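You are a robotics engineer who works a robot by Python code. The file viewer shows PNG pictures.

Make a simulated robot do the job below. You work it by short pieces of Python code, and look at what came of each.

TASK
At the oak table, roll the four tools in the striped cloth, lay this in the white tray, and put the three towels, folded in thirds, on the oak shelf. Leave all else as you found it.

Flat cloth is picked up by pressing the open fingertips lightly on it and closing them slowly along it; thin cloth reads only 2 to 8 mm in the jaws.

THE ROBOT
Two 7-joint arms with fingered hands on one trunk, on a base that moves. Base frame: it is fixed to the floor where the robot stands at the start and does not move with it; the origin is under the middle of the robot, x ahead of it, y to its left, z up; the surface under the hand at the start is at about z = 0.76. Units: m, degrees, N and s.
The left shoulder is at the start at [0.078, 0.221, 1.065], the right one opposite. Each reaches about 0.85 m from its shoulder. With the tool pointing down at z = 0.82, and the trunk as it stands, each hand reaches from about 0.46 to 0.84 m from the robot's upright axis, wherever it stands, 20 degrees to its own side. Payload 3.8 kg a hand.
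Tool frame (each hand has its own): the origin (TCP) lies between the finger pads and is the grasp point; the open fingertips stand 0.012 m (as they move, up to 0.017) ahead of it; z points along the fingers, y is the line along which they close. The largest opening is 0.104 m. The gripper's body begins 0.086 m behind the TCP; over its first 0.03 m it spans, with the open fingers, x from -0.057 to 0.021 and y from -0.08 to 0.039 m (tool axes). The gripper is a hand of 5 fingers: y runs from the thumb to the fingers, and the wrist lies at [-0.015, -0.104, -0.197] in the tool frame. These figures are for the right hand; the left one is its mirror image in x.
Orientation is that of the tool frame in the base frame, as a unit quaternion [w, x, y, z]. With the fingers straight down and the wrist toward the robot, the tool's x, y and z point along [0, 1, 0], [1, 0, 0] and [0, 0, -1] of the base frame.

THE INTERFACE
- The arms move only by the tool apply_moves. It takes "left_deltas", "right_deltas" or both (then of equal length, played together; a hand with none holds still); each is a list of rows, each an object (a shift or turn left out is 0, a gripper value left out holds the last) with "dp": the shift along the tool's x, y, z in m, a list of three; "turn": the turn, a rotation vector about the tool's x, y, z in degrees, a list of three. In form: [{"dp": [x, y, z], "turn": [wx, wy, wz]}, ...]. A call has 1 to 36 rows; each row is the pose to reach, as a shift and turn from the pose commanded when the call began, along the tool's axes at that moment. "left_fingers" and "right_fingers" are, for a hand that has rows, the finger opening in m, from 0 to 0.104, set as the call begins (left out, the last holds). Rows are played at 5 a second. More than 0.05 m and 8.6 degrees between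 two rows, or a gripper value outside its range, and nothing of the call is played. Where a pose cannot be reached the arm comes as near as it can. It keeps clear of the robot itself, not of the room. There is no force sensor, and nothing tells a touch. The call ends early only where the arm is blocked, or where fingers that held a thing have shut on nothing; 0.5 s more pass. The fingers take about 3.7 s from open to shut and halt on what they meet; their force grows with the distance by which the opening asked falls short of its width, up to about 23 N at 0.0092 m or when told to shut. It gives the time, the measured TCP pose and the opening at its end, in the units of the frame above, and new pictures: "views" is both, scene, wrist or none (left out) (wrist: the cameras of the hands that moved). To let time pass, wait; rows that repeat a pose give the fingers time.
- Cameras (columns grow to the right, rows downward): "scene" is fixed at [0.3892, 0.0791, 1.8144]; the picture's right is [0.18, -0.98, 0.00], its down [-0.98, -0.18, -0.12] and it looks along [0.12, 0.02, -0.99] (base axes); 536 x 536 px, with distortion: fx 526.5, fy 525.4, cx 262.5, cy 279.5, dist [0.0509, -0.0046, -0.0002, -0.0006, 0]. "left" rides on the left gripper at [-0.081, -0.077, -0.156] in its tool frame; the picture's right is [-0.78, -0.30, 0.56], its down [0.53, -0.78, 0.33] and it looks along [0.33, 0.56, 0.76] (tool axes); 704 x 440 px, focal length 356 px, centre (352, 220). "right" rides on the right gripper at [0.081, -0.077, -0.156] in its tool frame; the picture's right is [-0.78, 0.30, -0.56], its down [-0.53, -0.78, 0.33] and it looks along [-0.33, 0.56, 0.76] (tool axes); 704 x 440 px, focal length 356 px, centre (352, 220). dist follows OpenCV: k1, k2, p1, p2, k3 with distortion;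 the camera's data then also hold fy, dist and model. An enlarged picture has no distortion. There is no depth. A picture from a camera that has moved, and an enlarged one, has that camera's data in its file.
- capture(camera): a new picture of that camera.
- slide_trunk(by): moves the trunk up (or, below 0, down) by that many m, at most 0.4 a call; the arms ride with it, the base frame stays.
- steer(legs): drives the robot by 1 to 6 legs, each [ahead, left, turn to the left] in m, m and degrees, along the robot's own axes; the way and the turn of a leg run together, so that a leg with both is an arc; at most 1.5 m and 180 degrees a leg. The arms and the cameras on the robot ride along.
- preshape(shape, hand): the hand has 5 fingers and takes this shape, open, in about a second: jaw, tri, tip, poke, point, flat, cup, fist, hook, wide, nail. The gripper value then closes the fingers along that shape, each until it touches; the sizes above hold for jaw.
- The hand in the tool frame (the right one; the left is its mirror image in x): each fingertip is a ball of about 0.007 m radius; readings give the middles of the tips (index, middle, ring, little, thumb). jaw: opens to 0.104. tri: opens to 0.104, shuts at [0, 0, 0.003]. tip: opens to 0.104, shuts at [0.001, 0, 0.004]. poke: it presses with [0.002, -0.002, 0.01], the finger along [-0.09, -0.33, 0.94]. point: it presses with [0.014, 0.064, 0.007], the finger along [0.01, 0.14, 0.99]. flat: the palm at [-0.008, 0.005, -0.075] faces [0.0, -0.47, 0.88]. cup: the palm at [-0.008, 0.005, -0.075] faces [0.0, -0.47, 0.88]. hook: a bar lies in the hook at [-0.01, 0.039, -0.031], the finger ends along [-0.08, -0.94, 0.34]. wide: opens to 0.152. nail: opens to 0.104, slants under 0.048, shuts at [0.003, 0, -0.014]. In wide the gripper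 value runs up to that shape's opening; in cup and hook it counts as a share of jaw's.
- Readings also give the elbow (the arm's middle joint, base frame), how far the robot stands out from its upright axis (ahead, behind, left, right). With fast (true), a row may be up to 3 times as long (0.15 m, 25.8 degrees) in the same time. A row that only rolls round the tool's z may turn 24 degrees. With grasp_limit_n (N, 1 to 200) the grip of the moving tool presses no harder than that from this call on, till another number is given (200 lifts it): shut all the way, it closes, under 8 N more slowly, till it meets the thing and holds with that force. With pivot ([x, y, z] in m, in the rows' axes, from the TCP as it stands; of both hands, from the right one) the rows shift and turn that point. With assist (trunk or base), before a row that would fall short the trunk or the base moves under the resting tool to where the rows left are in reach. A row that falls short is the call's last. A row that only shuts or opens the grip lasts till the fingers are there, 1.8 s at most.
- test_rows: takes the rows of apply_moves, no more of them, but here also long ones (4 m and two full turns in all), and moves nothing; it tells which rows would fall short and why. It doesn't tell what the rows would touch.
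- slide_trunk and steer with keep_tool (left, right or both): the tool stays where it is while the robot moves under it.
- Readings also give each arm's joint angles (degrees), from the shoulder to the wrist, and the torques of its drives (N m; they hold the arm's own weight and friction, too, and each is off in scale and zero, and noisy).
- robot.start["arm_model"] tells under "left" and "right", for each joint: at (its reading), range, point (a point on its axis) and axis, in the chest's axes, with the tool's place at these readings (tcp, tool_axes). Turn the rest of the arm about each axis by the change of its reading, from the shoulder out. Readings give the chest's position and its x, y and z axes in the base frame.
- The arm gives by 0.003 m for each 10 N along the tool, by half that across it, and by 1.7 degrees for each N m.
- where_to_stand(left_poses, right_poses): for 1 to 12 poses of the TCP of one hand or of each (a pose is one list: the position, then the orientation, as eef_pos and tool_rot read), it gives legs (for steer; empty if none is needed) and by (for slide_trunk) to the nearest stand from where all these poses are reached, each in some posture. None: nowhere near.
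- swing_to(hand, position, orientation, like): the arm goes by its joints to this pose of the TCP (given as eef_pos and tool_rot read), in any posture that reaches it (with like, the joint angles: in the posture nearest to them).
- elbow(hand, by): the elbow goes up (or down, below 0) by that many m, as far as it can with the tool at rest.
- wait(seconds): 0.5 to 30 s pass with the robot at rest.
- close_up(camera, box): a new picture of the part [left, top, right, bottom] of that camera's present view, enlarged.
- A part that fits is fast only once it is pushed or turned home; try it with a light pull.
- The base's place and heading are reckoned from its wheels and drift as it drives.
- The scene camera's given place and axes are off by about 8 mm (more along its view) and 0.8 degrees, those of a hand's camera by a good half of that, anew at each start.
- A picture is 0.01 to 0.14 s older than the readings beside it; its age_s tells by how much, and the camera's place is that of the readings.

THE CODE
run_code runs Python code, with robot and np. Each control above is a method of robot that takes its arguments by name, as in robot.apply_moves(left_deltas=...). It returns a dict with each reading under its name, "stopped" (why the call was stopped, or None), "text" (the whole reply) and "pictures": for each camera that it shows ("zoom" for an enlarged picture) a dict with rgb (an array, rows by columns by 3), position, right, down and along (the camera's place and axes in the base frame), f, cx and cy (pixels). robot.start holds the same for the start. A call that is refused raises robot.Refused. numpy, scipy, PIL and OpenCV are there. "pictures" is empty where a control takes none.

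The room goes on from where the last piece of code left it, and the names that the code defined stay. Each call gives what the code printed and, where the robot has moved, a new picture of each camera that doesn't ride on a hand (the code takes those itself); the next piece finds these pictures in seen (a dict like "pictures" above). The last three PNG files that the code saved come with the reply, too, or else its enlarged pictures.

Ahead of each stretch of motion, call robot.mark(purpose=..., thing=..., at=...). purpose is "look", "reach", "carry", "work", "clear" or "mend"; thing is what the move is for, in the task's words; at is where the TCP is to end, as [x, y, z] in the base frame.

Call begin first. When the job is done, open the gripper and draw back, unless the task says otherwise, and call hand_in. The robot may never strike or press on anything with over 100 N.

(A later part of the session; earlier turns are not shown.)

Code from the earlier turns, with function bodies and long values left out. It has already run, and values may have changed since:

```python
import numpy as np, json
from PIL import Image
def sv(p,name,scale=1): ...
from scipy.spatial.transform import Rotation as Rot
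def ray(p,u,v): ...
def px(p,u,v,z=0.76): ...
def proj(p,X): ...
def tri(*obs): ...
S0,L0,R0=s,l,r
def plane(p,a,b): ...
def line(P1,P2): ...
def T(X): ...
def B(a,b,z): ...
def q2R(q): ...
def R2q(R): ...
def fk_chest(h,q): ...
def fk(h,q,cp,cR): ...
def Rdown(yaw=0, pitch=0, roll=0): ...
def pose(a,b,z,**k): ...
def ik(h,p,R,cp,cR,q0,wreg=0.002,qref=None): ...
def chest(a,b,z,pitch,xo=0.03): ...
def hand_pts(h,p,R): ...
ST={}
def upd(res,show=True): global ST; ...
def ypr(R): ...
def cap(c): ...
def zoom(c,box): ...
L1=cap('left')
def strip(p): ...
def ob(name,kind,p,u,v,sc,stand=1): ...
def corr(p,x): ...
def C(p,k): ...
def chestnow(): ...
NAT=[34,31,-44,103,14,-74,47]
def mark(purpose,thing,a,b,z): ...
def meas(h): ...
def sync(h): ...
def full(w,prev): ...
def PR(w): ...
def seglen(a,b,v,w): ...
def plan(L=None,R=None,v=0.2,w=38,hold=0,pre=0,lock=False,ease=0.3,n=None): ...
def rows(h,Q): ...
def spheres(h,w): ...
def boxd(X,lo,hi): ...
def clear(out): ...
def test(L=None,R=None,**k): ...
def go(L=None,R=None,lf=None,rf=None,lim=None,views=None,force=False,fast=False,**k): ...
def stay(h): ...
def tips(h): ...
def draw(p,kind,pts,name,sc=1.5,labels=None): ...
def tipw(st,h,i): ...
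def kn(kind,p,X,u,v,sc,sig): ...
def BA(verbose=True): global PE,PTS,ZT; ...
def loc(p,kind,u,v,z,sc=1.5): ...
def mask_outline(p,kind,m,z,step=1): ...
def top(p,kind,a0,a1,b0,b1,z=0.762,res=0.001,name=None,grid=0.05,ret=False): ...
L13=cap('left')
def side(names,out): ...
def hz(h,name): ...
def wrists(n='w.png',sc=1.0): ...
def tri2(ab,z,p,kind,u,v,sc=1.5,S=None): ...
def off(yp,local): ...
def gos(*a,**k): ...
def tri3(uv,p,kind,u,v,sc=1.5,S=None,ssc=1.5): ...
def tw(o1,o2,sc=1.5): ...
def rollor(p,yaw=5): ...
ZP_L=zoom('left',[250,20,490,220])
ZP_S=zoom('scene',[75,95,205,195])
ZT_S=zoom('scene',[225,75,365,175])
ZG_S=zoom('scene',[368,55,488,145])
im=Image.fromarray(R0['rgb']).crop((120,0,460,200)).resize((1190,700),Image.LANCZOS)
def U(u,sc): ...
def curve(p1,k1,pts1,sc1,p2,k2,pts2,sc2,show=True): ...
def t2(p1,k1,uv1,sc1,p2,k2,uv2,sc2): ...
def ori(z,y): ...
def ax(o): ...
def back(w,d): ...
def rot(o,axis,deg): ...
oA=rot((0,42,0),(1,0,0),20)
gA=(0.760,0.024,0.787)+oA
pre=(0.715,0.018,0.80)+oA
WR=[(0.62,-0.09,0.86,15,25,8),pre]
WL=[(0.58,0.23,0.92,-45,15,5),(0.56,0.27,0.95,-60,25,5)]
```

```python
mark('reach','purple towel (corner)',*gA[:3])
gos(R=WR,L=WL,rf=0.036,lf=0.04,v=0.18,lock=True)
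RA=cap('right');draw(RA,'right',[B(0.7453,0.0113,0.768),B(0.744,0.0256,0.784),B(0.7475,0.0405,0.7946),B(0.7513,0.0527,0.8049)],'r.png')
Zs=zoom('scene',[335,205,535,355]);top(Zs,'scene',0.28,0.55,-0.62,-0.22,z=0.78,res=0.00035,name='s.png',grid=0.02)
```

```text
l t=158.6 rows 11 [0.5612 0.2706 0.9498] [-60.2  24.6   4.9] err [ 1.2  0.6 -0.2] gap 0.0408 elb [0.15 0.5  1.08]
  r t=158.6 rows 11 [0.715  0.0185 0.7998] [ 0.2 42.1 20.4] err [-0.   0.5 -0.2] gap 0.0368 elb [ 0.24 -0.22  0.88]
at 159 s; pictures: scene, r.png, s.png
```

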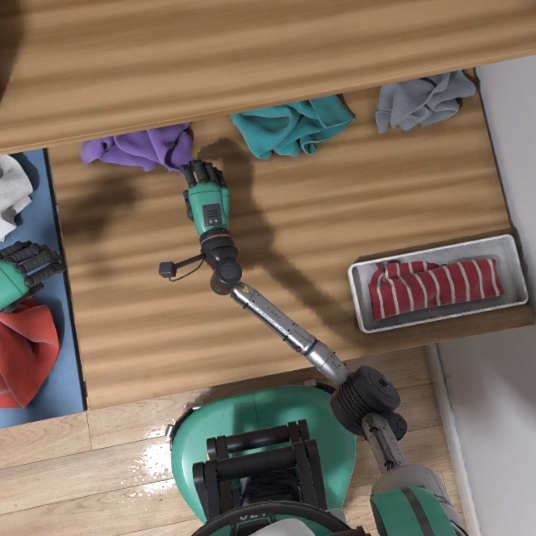

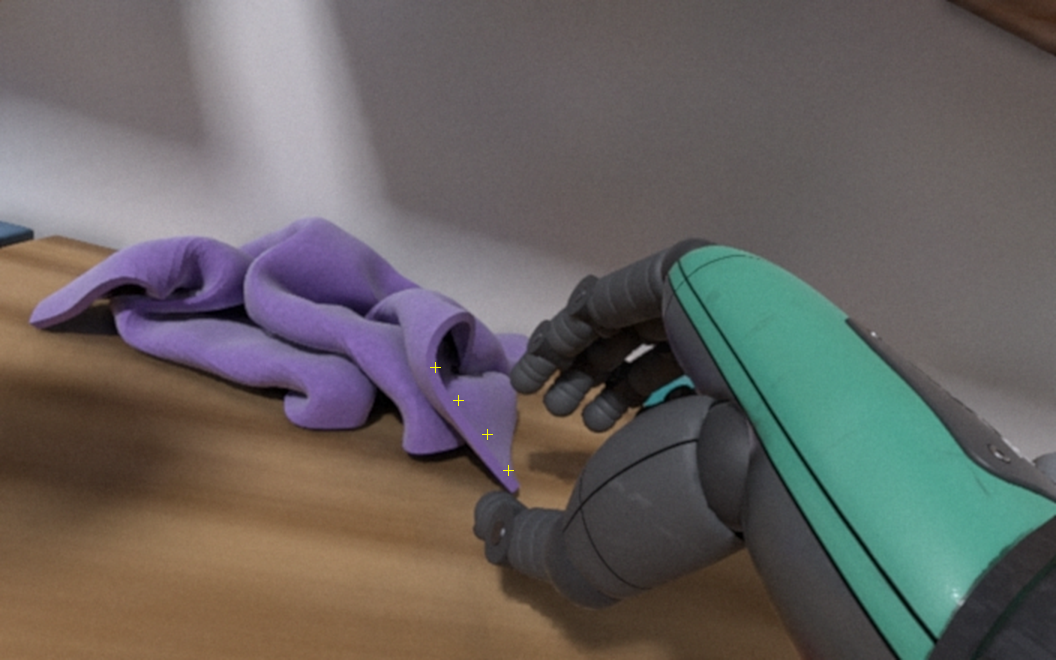

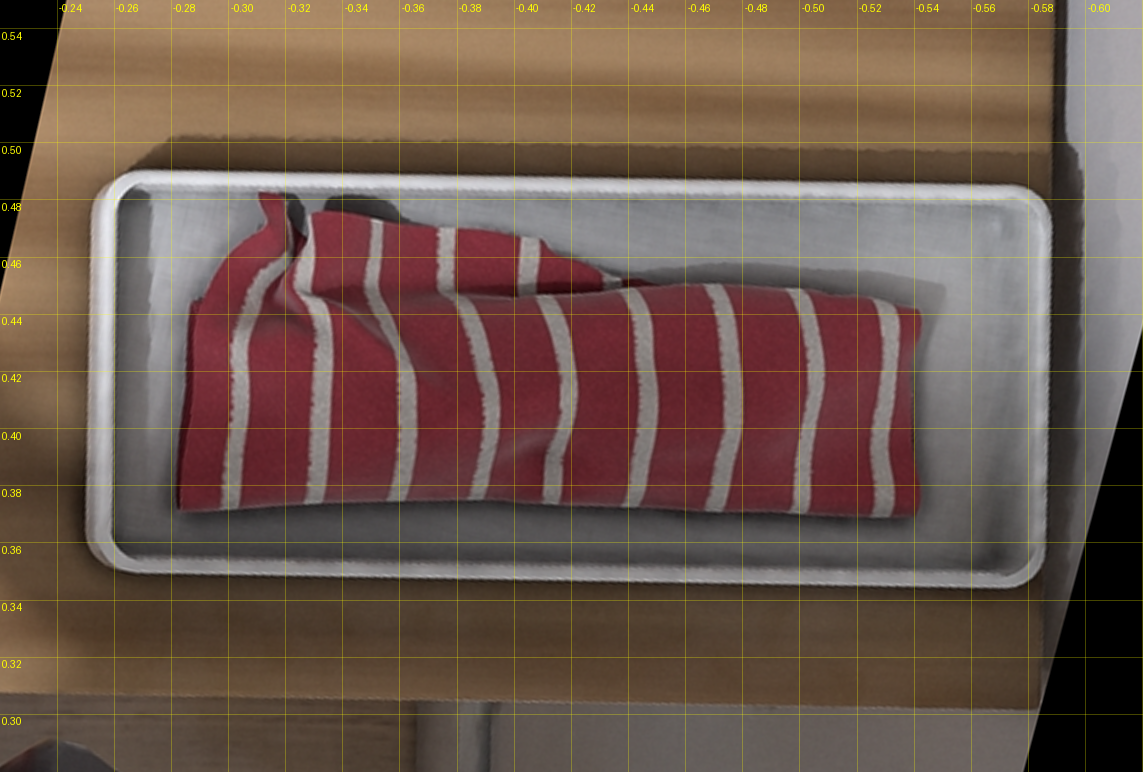

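```python
LA=cap('left');sv(LA,'l.png',1.5)
print(proj(C(LA,'left'),B(0.41,-0.41,0.78)))
Zs=zoom('scene',[355,240,445,330]);sv(Zs,'z1.png',2)
Zs2=zoom('scene',[430,230,520,320]);sv(Zs2,'z2.png',2)
```

```text
[648.8228 -93.3526]
at 159 s; pictures: l.png, z1.png, z2.png
```

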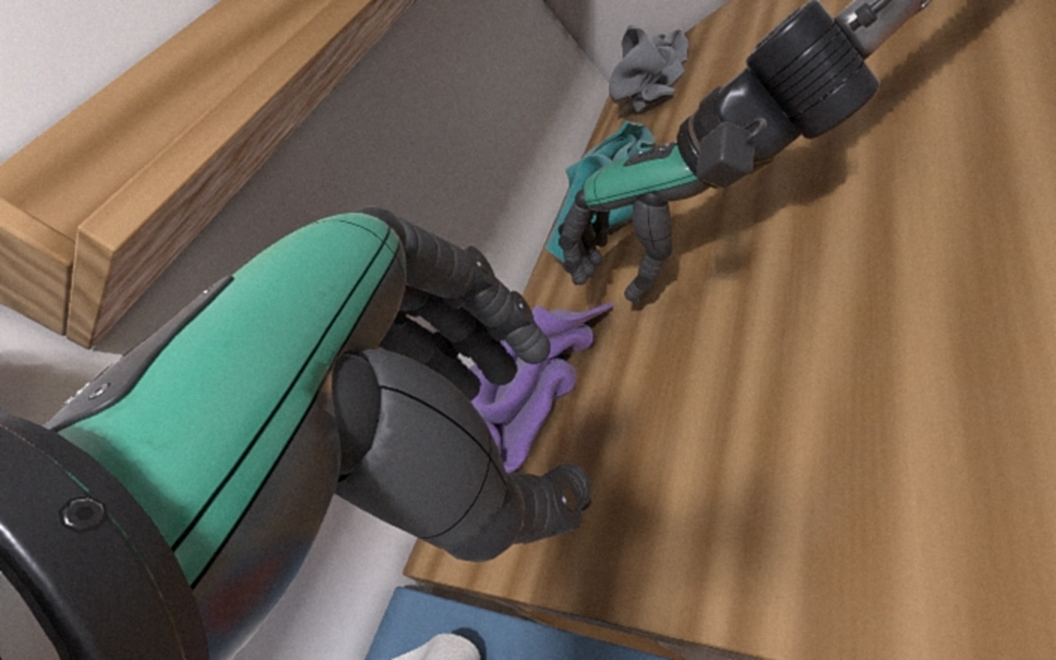

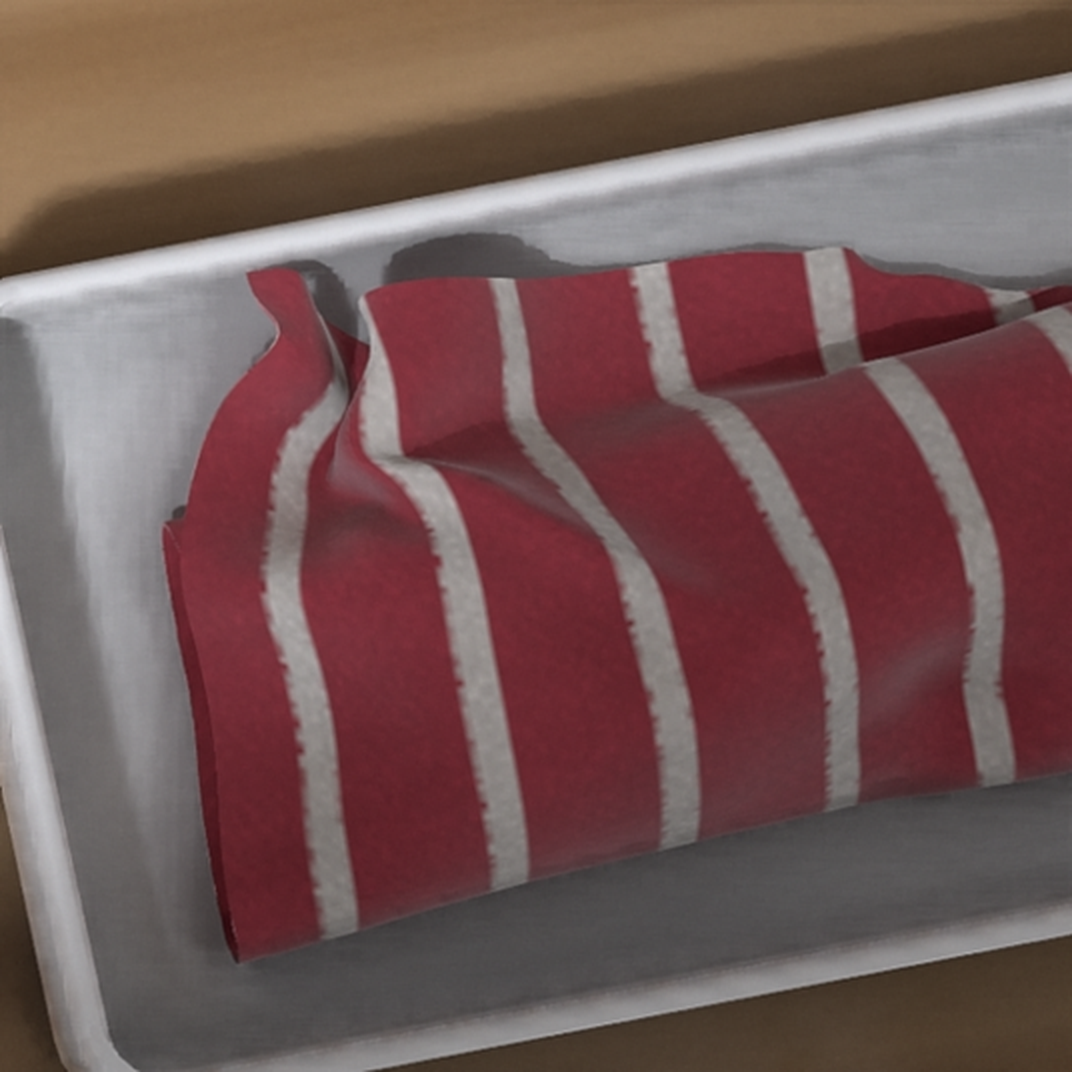

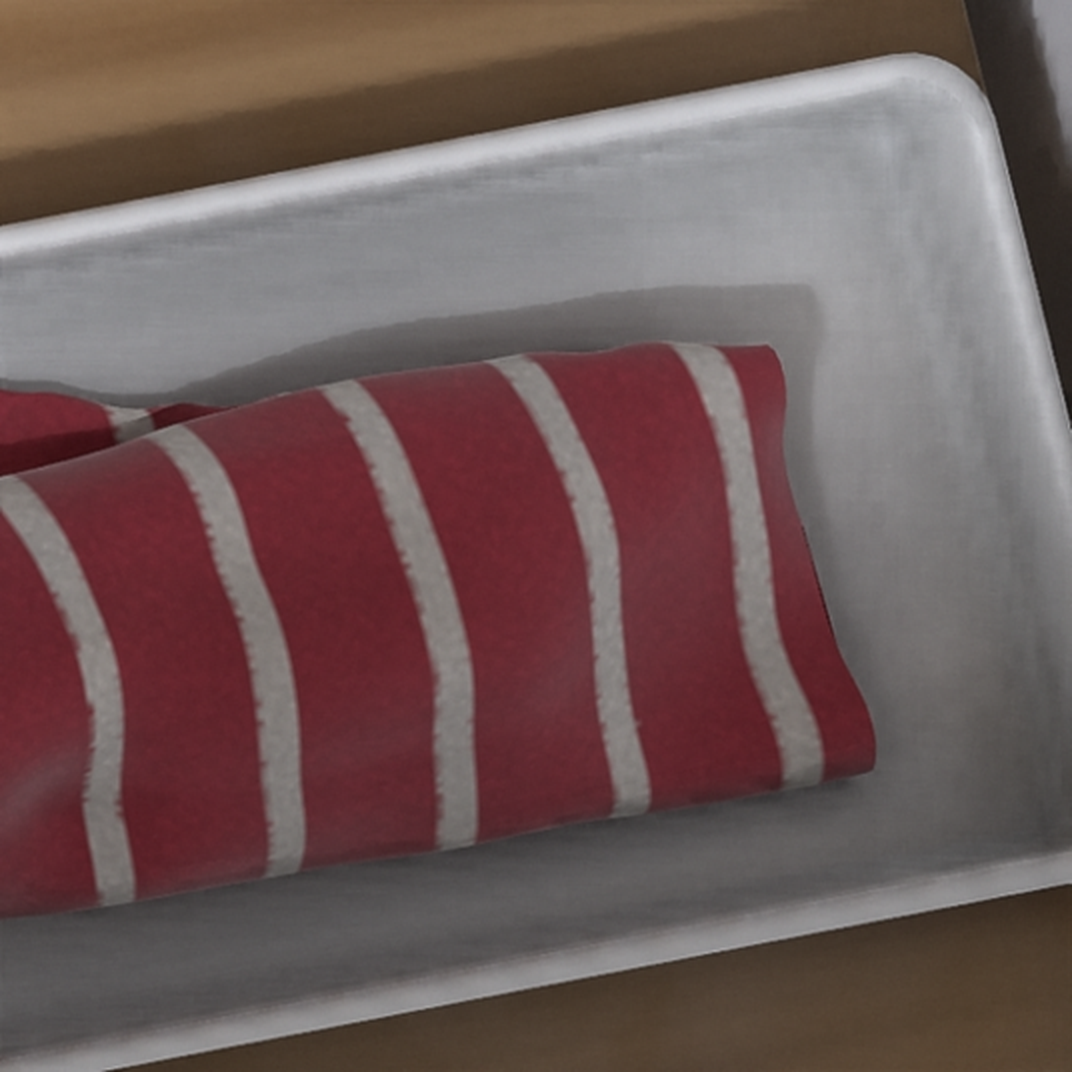

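```python
c=chestnow()
for yw in (0,-20,-35):
    for rl in (0,-15):
        q,e,m,P=ik('left',B(0.42,-0.305,0.79),Rdown(yw,0,rl),*c,NAT);print('L',yw,rl,round(e,3),round(m),q.round(0),T(P[3]).round(2))
W=[(0.62,-0.10,0.85,2,25,10),(0.47,-0.33,0.86,3,5,0),(0.413,-0.411,0.825,3,0,0)]
t=test(R=W+[(0.413,-0.411,0.7745,3,0,0)],v=0.2)
mark('mend','rolled cloth (take it out to roll it tighter)',0.413,-0.411,0.7745)
gos(R=W,rf=0.082,v=0.2)
Rq=cap('right');sv(Rq,'r.png',1.5)
top(Rq,'right',0.32,0.52,-0.55,-0.24,z=0.775,res=0.0003,name='t.png',grid=0.02)
```

```text
L 0 0 0.149 0 [ 72. -23. -88.  56.  23. -89.  87.] [0.29 0.08 0.99]
L 0 -15 0.0 2 [ 65. -21. -83.  70.  15. -81.  93.] [0.28 0.09 0.96]
L -20 0 0.028 0 [ 71. -23. -85.  64.  24. -78.  70.] [0.29 0.08 0.99]
L -20 -15 0.0 8 [ 65. -15. -80.  74.  22. -70.  73.] [0.29 0.12 0.95]
L -35 0 0.0 3 [ 70. -20. -83.  68.  28. -71.  54.] [0.29 0.09 0.98]
L -35 -15 0.0 11 [ 66. -12. -79.  73.  33. -61.  55.] [0.3  0.13 0.96]
17 rows {'shelf': 0.14, 'wall': 0.129, 'hands': 0.14}
every row is in reach
right fingertips at the last pose, as now bent (base frame): [[0.554, -0.218, 0.769], [0.561, -0.233, 0.769], [0.569, -0.248, 0.773], [0.576, -0.26, 0.785], [0.51, -0.244, 0.77]]
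  r t=162.1 rows 15 [ 0.4131 -0.4114  0.8229] [2.9 0.3 0.2] err [ 0.1 -0.4 -2.1] gap 0.0796 elb [ 0.06 -0.49  1.22]
at 162 s; pictures: scene, r.png, t.png
```

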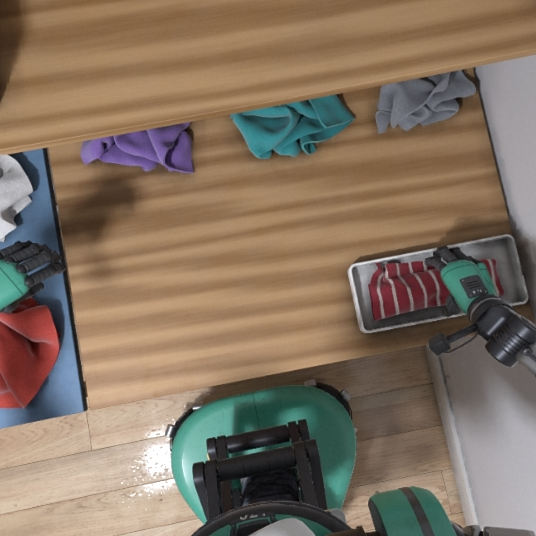

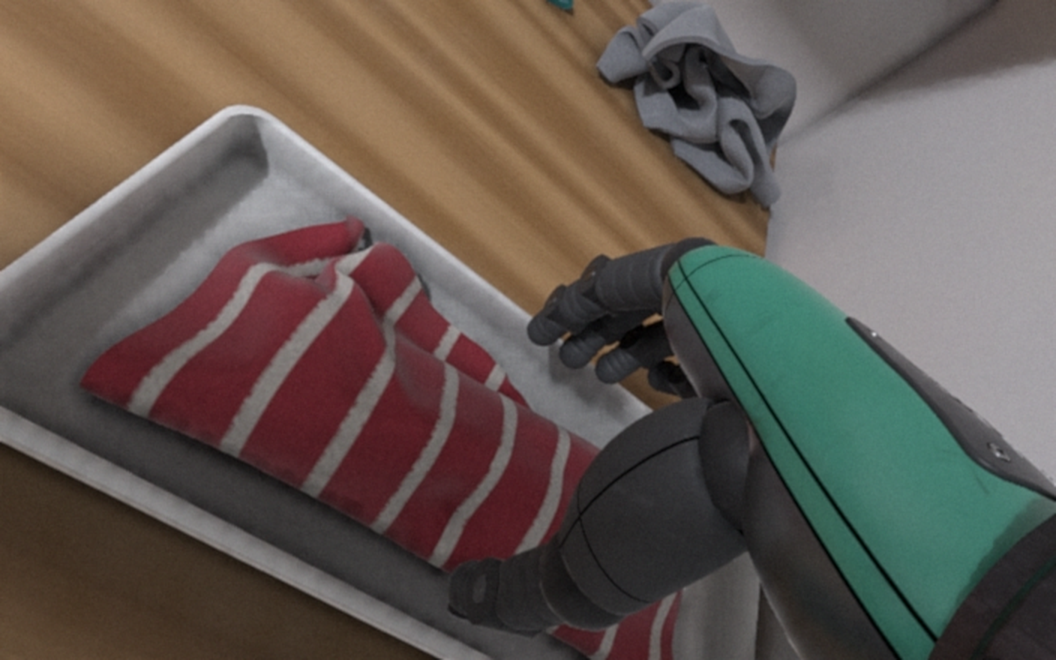

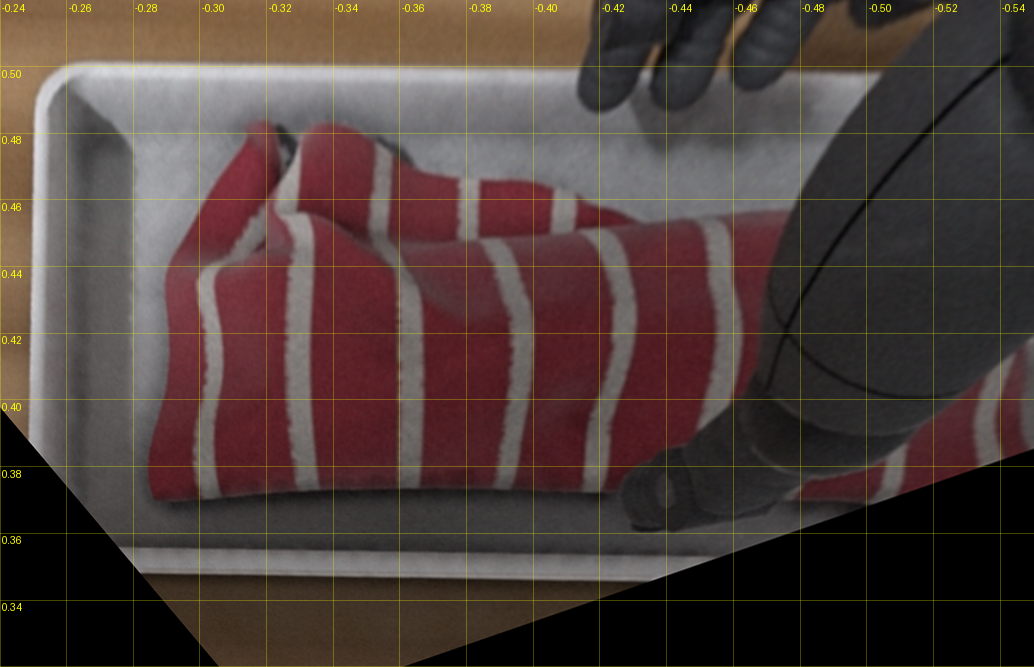

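```python
gos(R=[(0.4125,-0.411,0.7755,3,0,0)],v=0.07)
print(tips('right')[[0,4]])
gos(R=[(0.420,-0.411,0.7755,3,0,0)],rf=0.0,lim=14,n=6,hold=6)
print(ST['right_fingertips'])
gos(R=[(0.425,-0.411,0.795,3,0,0)],v=0.03)
print(ST['right_fingertips'])
Rq=cap('right');sv(Rq,'r.png',1.5)
Zs=zoom('scene',[335,205,535,355]);top(Zs,'scene',0.28,0.55,-0.62,-0.22,z=0.79,res=0.00035,name='s.png',grid=0.02)
```

```text
r t=163.5 rows 6 [ 0.4135 -0.4108  0.775 ] [2.9 0.5 0.2] err [ 1.   0.2 -0.5] gap 0.0796 elb [ 0.06 -0.51  1.18]
[[ 0.461  -0.4027  0.7717]
 [ 0.3649 -0.4134  0.7717]]
  r t=168.4 rows 12 [ 0.4206 -0.4107  0.7759] [2.9 0.1 0.1] err [0.6 0.3 0.4] gap 0.0216 elb [ 0.06 -0.51  1.17]
[[0.0058, 0.0179, 0.0041], [-0.0103, 0.0161, 0.0044], [-0.0269, 0.0125, 0.0006], [-0.0421, 0.0113, -0.0127], [0.0026, -0.02, 0.0021]]
  r t=170.0 rows 5 [ 0.4256 -0.4106  0.7929] [2.9 0.1 0.3] err [ 0.6  0.4 -2.1] gap 0.0156 elb [ 0.06 -0.51  1.18]
[[0.0066, 0.0162, 0.0044], [-0.0114, 0.0131, 0.0056], [-0.0277, 0.0112, 0.0004], [-0.0424, 0.0088, -0.0134], [0.0014, -0.0212, 0.0029]]
at 171 s; pictures: scene, r.png, s.png
```

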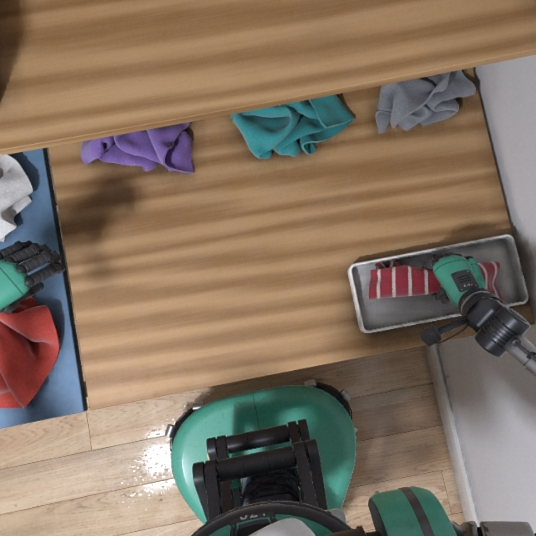

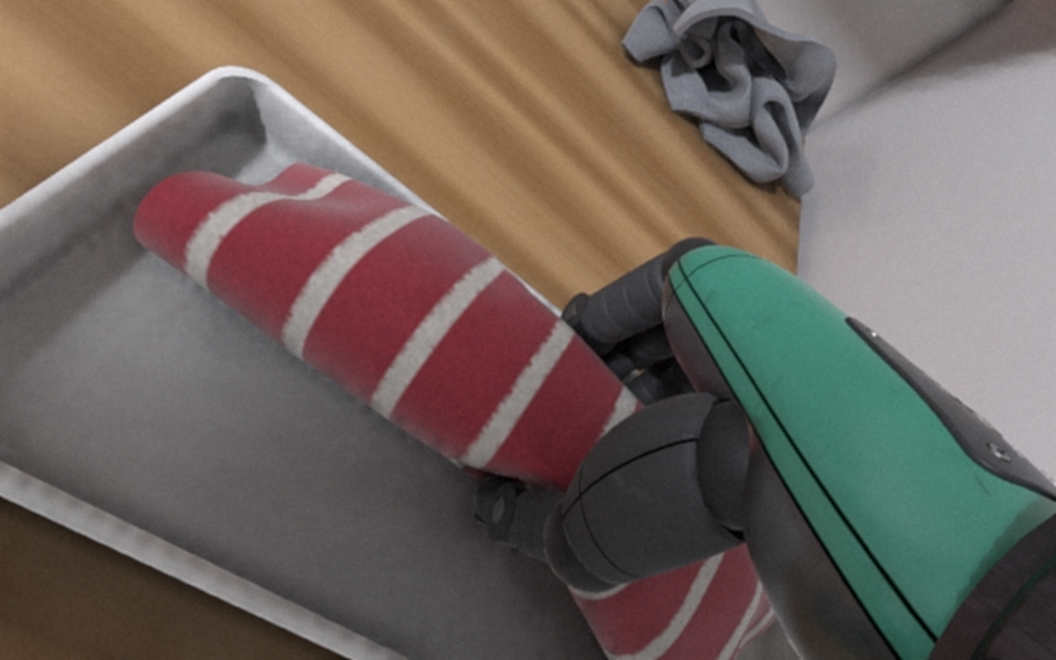

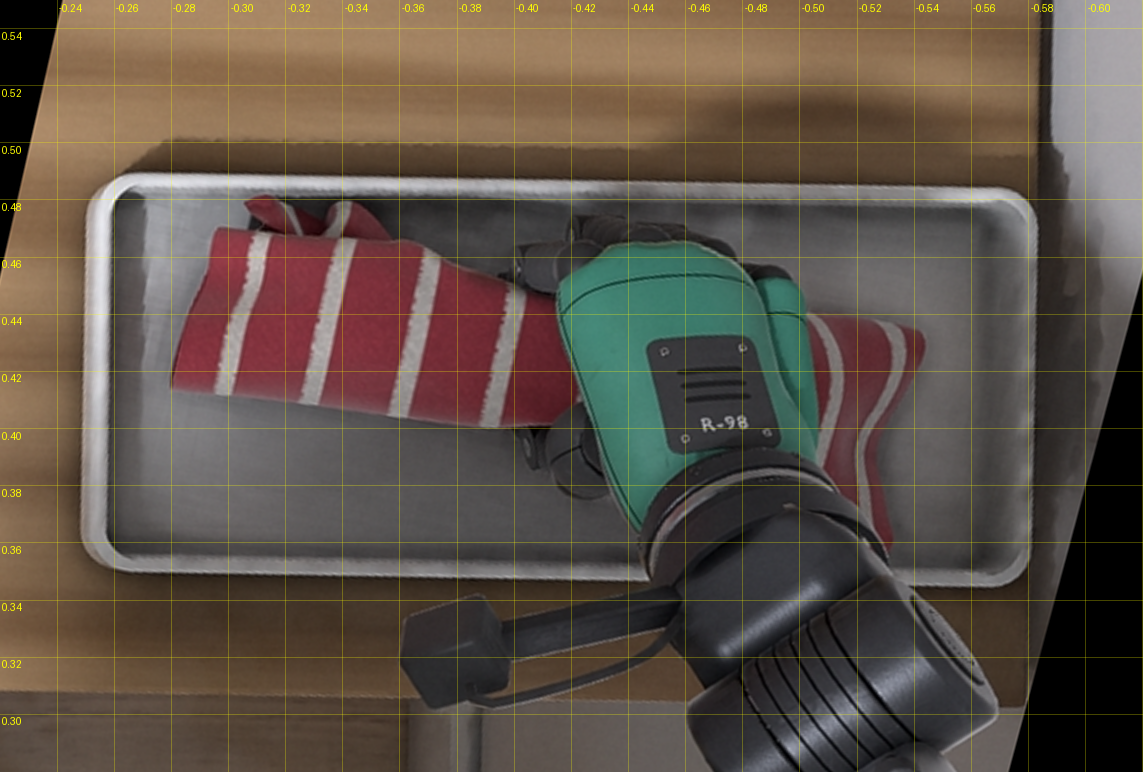

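```python
gos(R=[(0.425,-0.408,0.845,3,0,0)],v=0.07)
Rq=cap('right');sv(Rq,'r1.png',1.0);print(ST['right_fingertips'])
gos(R=[(0.48,-0.28,0.855,7,0,0),(0.565,-0.11,0.835,11,3,0),(0.555,-0.088,0.80,11,5,0),(0.525,-0.088,0.781,11,3,0)],v=0.12)
print(ST['right_fingertips'])
Rq=cap('right');sv(Rq,'r.png',1.5)
Zs=zoom('scene',[185,195,345,355]);top(Zs,'scene',0.42,0.66,-0.27,0.08,z=0.775,res=0.0003,name='s.png',grid=0.02)
```

```text
r t=172.1 rows 6 [ 0.4256 -0.4082  0.843 ] [2.9 0.1 0.3] err [ 0.6 -0.2 -2. ] gap 0.0132 elb [ 0.06 -0.49  1.22]
[[0.0062, 0.0144, 0.004], [-0.0114, 0.0131, 0.0056], [-0.0269, 0.0115, -0.0014], [-0.0436, 0.0085, -0.0114], [0.0013, -0.0211, 0.0047]]
  r t=176.7 rows 19 [ 0.5259 -0.0877  0.7797] [10.7  3.  -0. ] err [ 0.9  0.3 -1.3] gap 0.0104 elb [ 0.21 -0.37  0.91]
[[0.0059, 0.0153, 0.0054], [-0.0107, 0.0128, 0.0067], [-0.0269, 0.0115, -0.0014], [-0.0429, 0.0052, -0.0119], [0.0013, -0.0211, 0.0047]]
at 177 s; pictures: scene, r1.png, r.png, s.png
```

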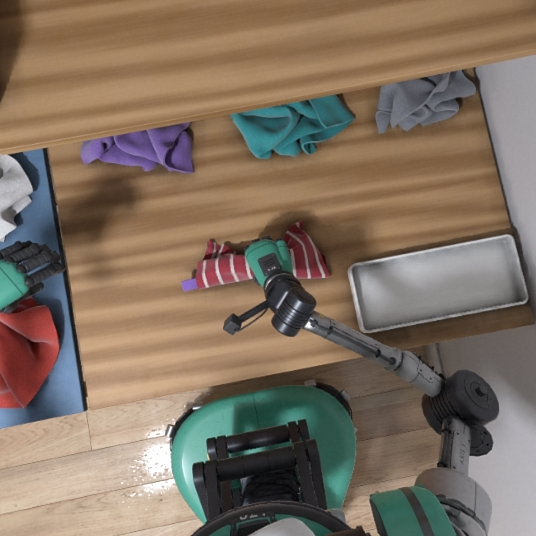

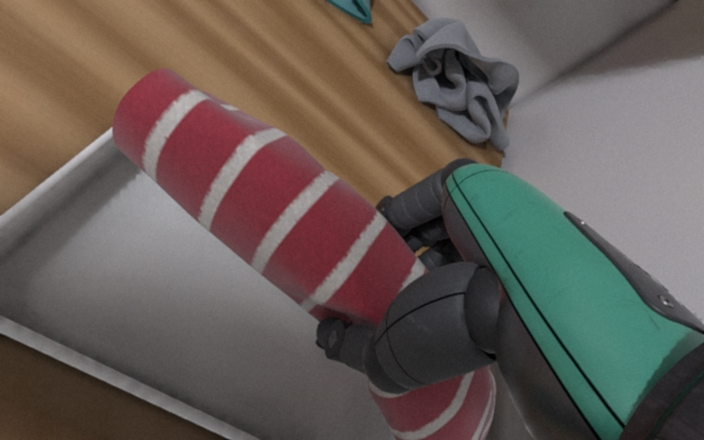

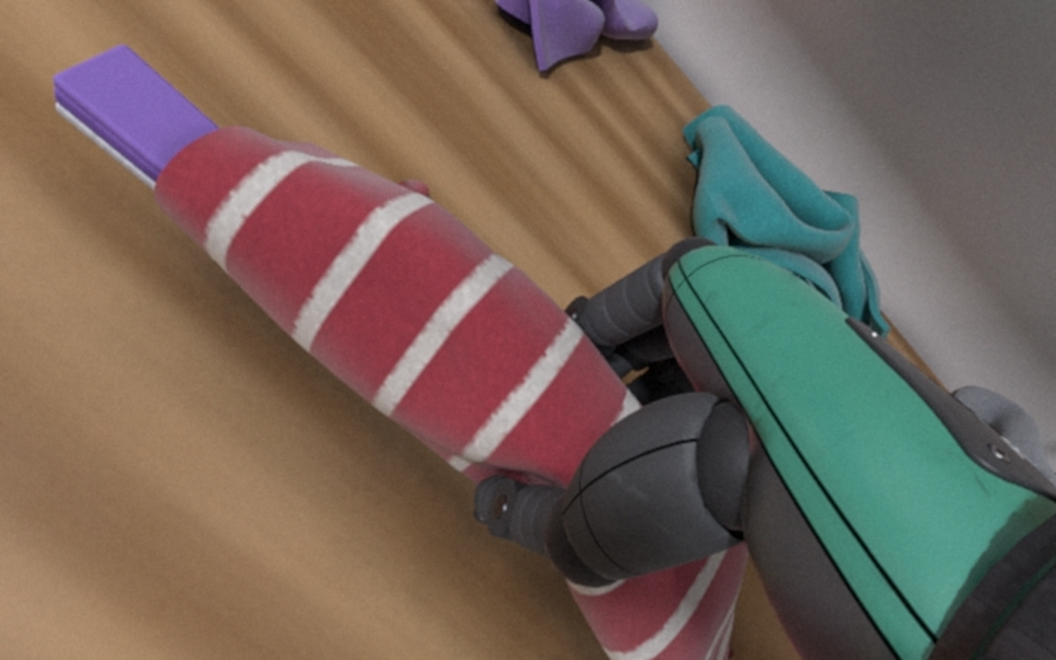

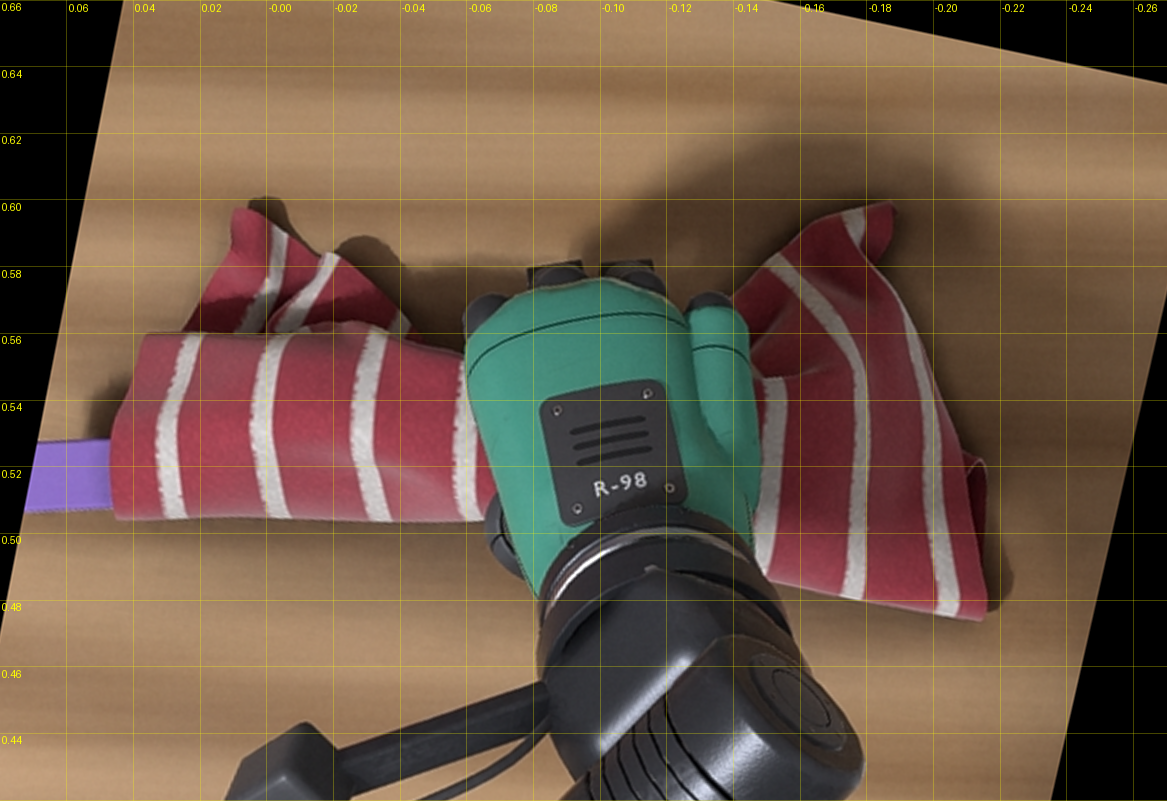

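```python
gos(R=[(0.524,-0.088,0.7735,11,0,0)],v=0.04)
gos(R=stay('right'),rf=0.08,n=1,hold=2)
gos(R=[(0.524,-0.09,0.82,11,0,0),(0.56,-0.2,0.86,50,0,-5),(0.58,-0.25,0.86,80,0,-8)],L=[(0.56,0.22,0.91,-70,15,5),(0.56,0.2,0.88,-80,5,5),(0.56,0.19,0.86,-88,0,5)],v=0.15,lock=True)
sv(cap('right'),'r.png',1.5);sv(cap('left'),'l.png',1.5)
Zs=zoom('scene',[160,185,350,375]);top(Zs,'scene',0.42,0.66,-0.27,0.13,z=0.775,res=0.00035,name='s.png',grid=0.02)
```

```text
r t=177.8 rows 3 [ 0.5249 -0.0878  0.7738] [11.   0.2  0.3] err [0.9 0.2 0.3] gap 0.0104 elb [ 0.21 -0.37  0.91]
  r t=179.3 rows 3 [ 0.5246 -0.0877  0.773 ] [11.   0.2  0.3] err [ 0.6  0.3 -0.5] gap 0.0804 elb [ 0.21 -0.37  0.91]
  l t=182.9 rows 16 [0.5605 0.1906 0.8588] [-88.1  -0.    4.9] err [ 0.5  0.6 -1.2] gap 0.0408 elb [0.26 0.44 1.06]
  r t=182.9 rows 16 [ 0.5809 -0.2502  0.8586] [79.9  0.4 -7.9] err [ 0.9 -0.2 -1.4] gap 0.0804 elb [ 0.24 -0.42  0.98]
at 183 s; pictures: scene, r.png, l.png, s.png
```

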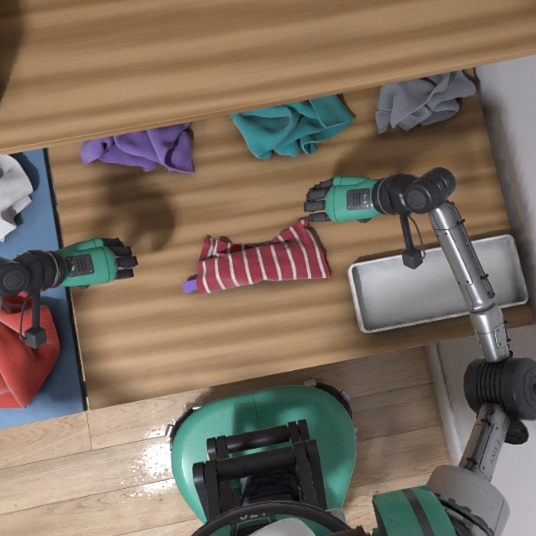

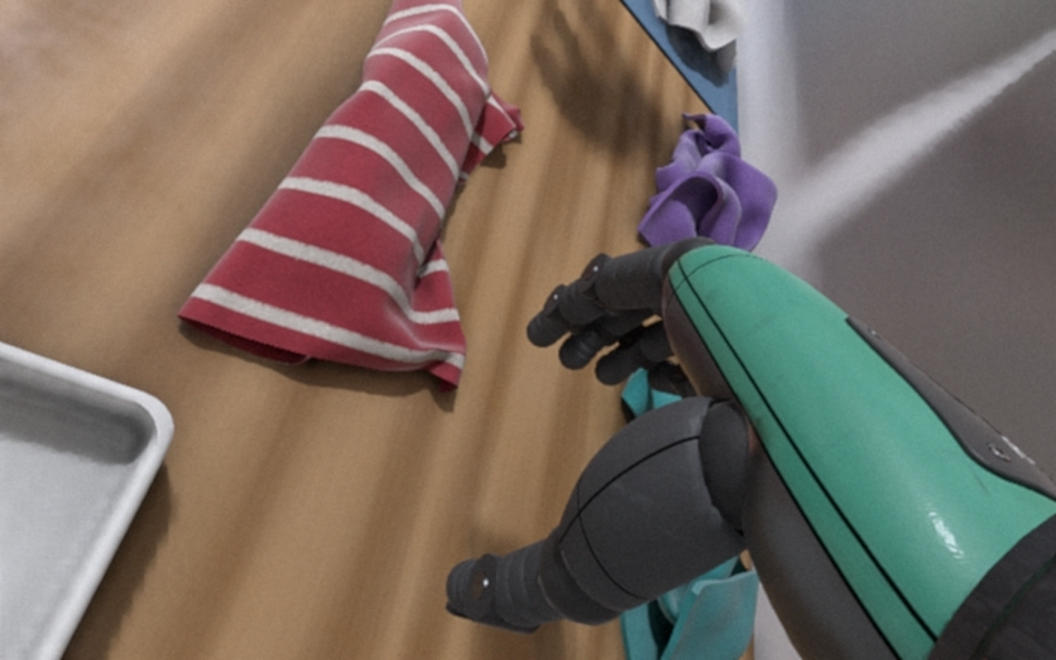

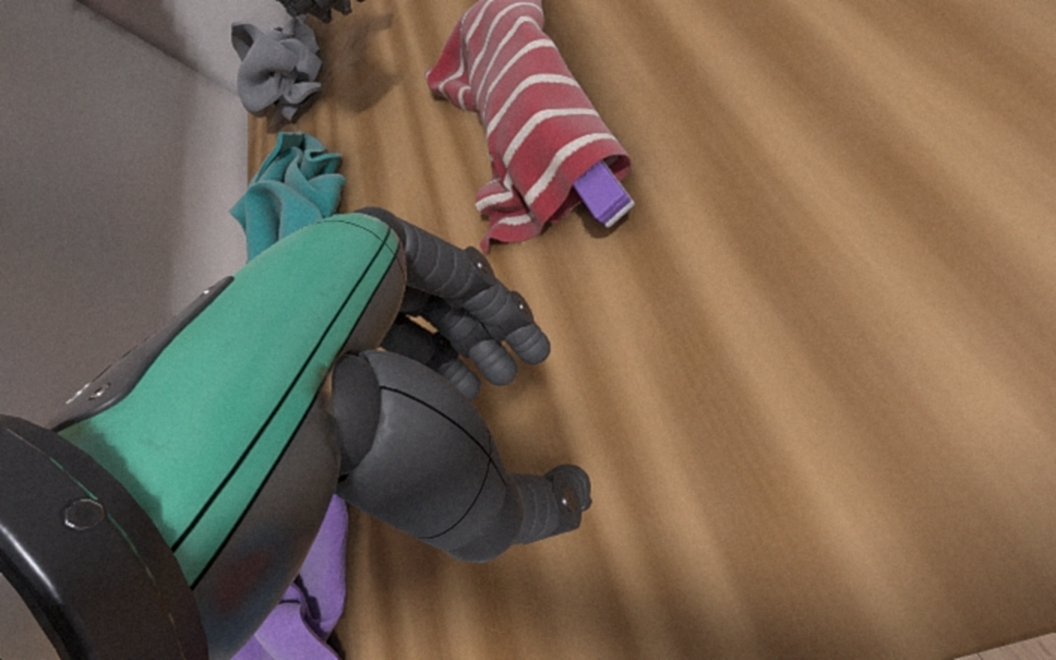

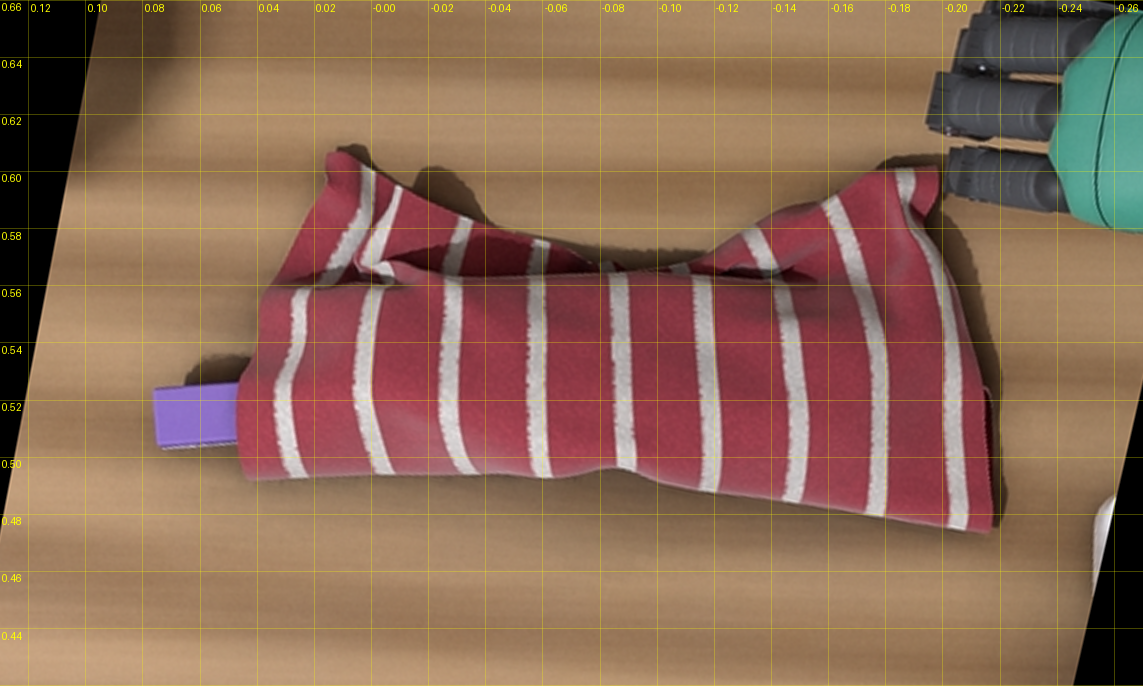

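```python
mark('mend','striped cloth (open the slack roll)',0.587,-0.004,0.7745)
gos(L=[(0.58,0.06,0.83,-89,0,2),(0.588,-0.003,0.805,-89,-0.3,0),(0.588,-0.004,0.7742,-89,-0.3,0)],R=[(0.583,-0.21,0.83,87,0,-3),(0.584,-0.184,0.80,89,-0.3,0),(0.584,-0.184,0.7688,89,-0.3,0)],lf=0.05,rf=0.05,v=0.13,lock=True,force=True)
wrists('w0.png')
gos(L=[(0.588,-0.008,0.7738)],R=[(0.584,-0.180,0.7688)],lf=0.0,rf=0.0,lim=15,n=9,ease=0,hold=2,force=True)
for h in ('left','right'):print(h,ST[h+'_fingertips'])
wrists()
```

```text
l t=185.7 rows 11 [ 0.5881 -0.0038  0.7753] [-89.1  -0.2  -0.2] err [0.1 0.2 1.1] gap 0.0492 elb [0.34 0.29 1.02]
  r t=185.7 rows 11 [ 0.5845 -0.184   0.7694] [89. -0.  0.] err [ 0.5 -0.   0.6] gap 0.0496 elb [ 0.28 -0.36  0.96]
  l t=190.4 rows 11 [ 0.5885 -0.0064  0.7745] [-89.1  -0.3  -0.2] err [0.5 1.6 0.7] gap 0.0012 elb [0.34 0.28 1.02]
  r t=190.4 rows 11 [ 0.584  -0.1802  0.7693] [89.  -0.1  0. ] err [-0.  -0.2  0.5] gap 0.0 elb [ 0.28 -0.35  0.96]
left [[-0.006, 0.0188, 0.0032], [0.0111, -0.0015, 0.0031], [0.0266, 0.0055, -0.0001], [0.0428, 0.0075, -0.0124], [-0.0045, 0.0039, 0.0001]]
right [[0.0067, 0.0135, 0.0035], [-0.011, -0.0009, 0.004], [-0.0273, -0.0001, -0.0003], [-0.0434, 0.0024, -0.0113], [0.002, 0.0002, 0.0025]]
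at 191 s; pictures: scene, w0.png, w.png
```

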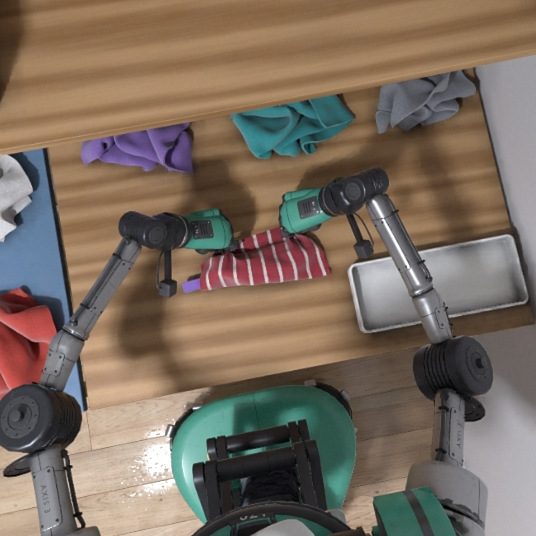

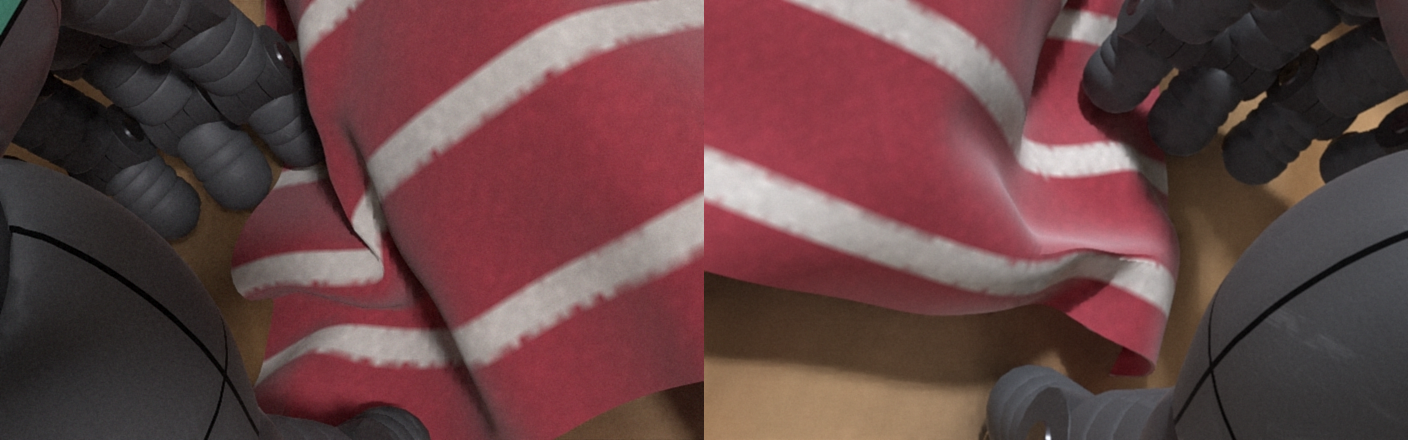

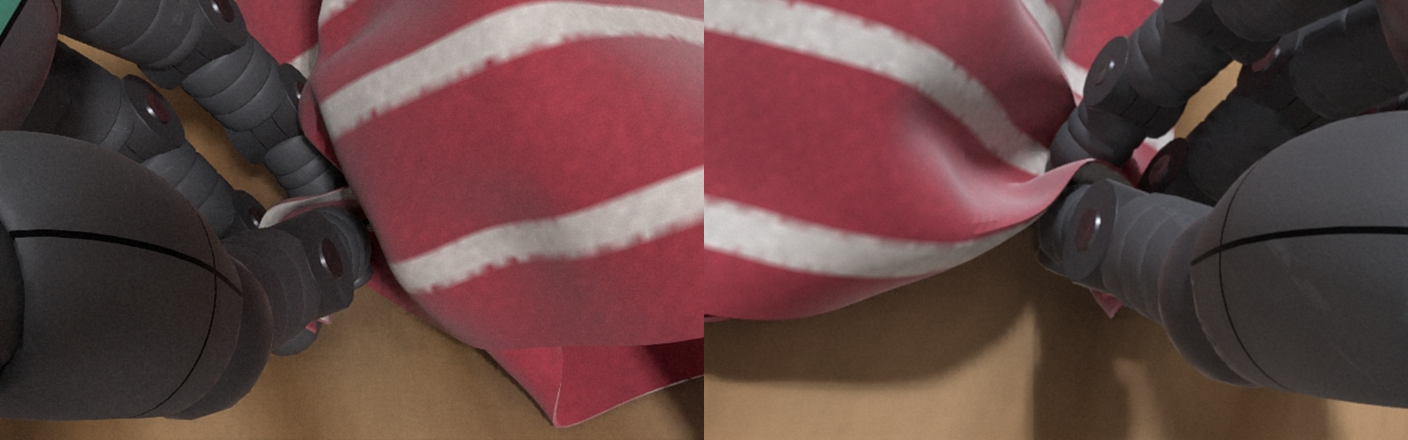

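```python
PA=[(0.582,0.80,3),(0.555,0.832,10),(0.50,0.852,20),(0.445,0.835,30),(0.410,0.802,38),(0.402,0.786,40)]
WL=[(a+0.006,-0.008,z,-89,0,tl) for a,z,tl in PA];WR=[(a-0.003-0.002*i,-0.178,z-0.004,89,0,-tl) for i,(a,z,tl) in enumerate(PA)]
gos(L=WL,R=WR,v=0.09,lock=True,force=True)
sv(cap('right'),'r.png',1.5);sv(cap('left'),'l.png',1.5)
Zs=zoom('scene',[160,185,350,375]);top(Zs,'scene',0.33,0.62,-0.27,0.13,z=0.775,res=0.00035,name='s.png',grid=0.02)
```

```text
l t=194.3 rows 16 [ 0.4083 -0.0072  0.786 ] [-89.1  -0.4  39.7] err [0.3 0.8 0. ] gap 0.0012 elb [0.25 0.42 1.  ]
  r t=194.3 rows 16 [ 0.3894 -0.1775  0.7813] [ 89.2   0.3 -40.1] err [ 0.4  0.5 -0.7] gap 0.0 elb [ 0.08 -0.51  1.08]
at 194 s; pictures: scene, r.png, l.png, s.png
```

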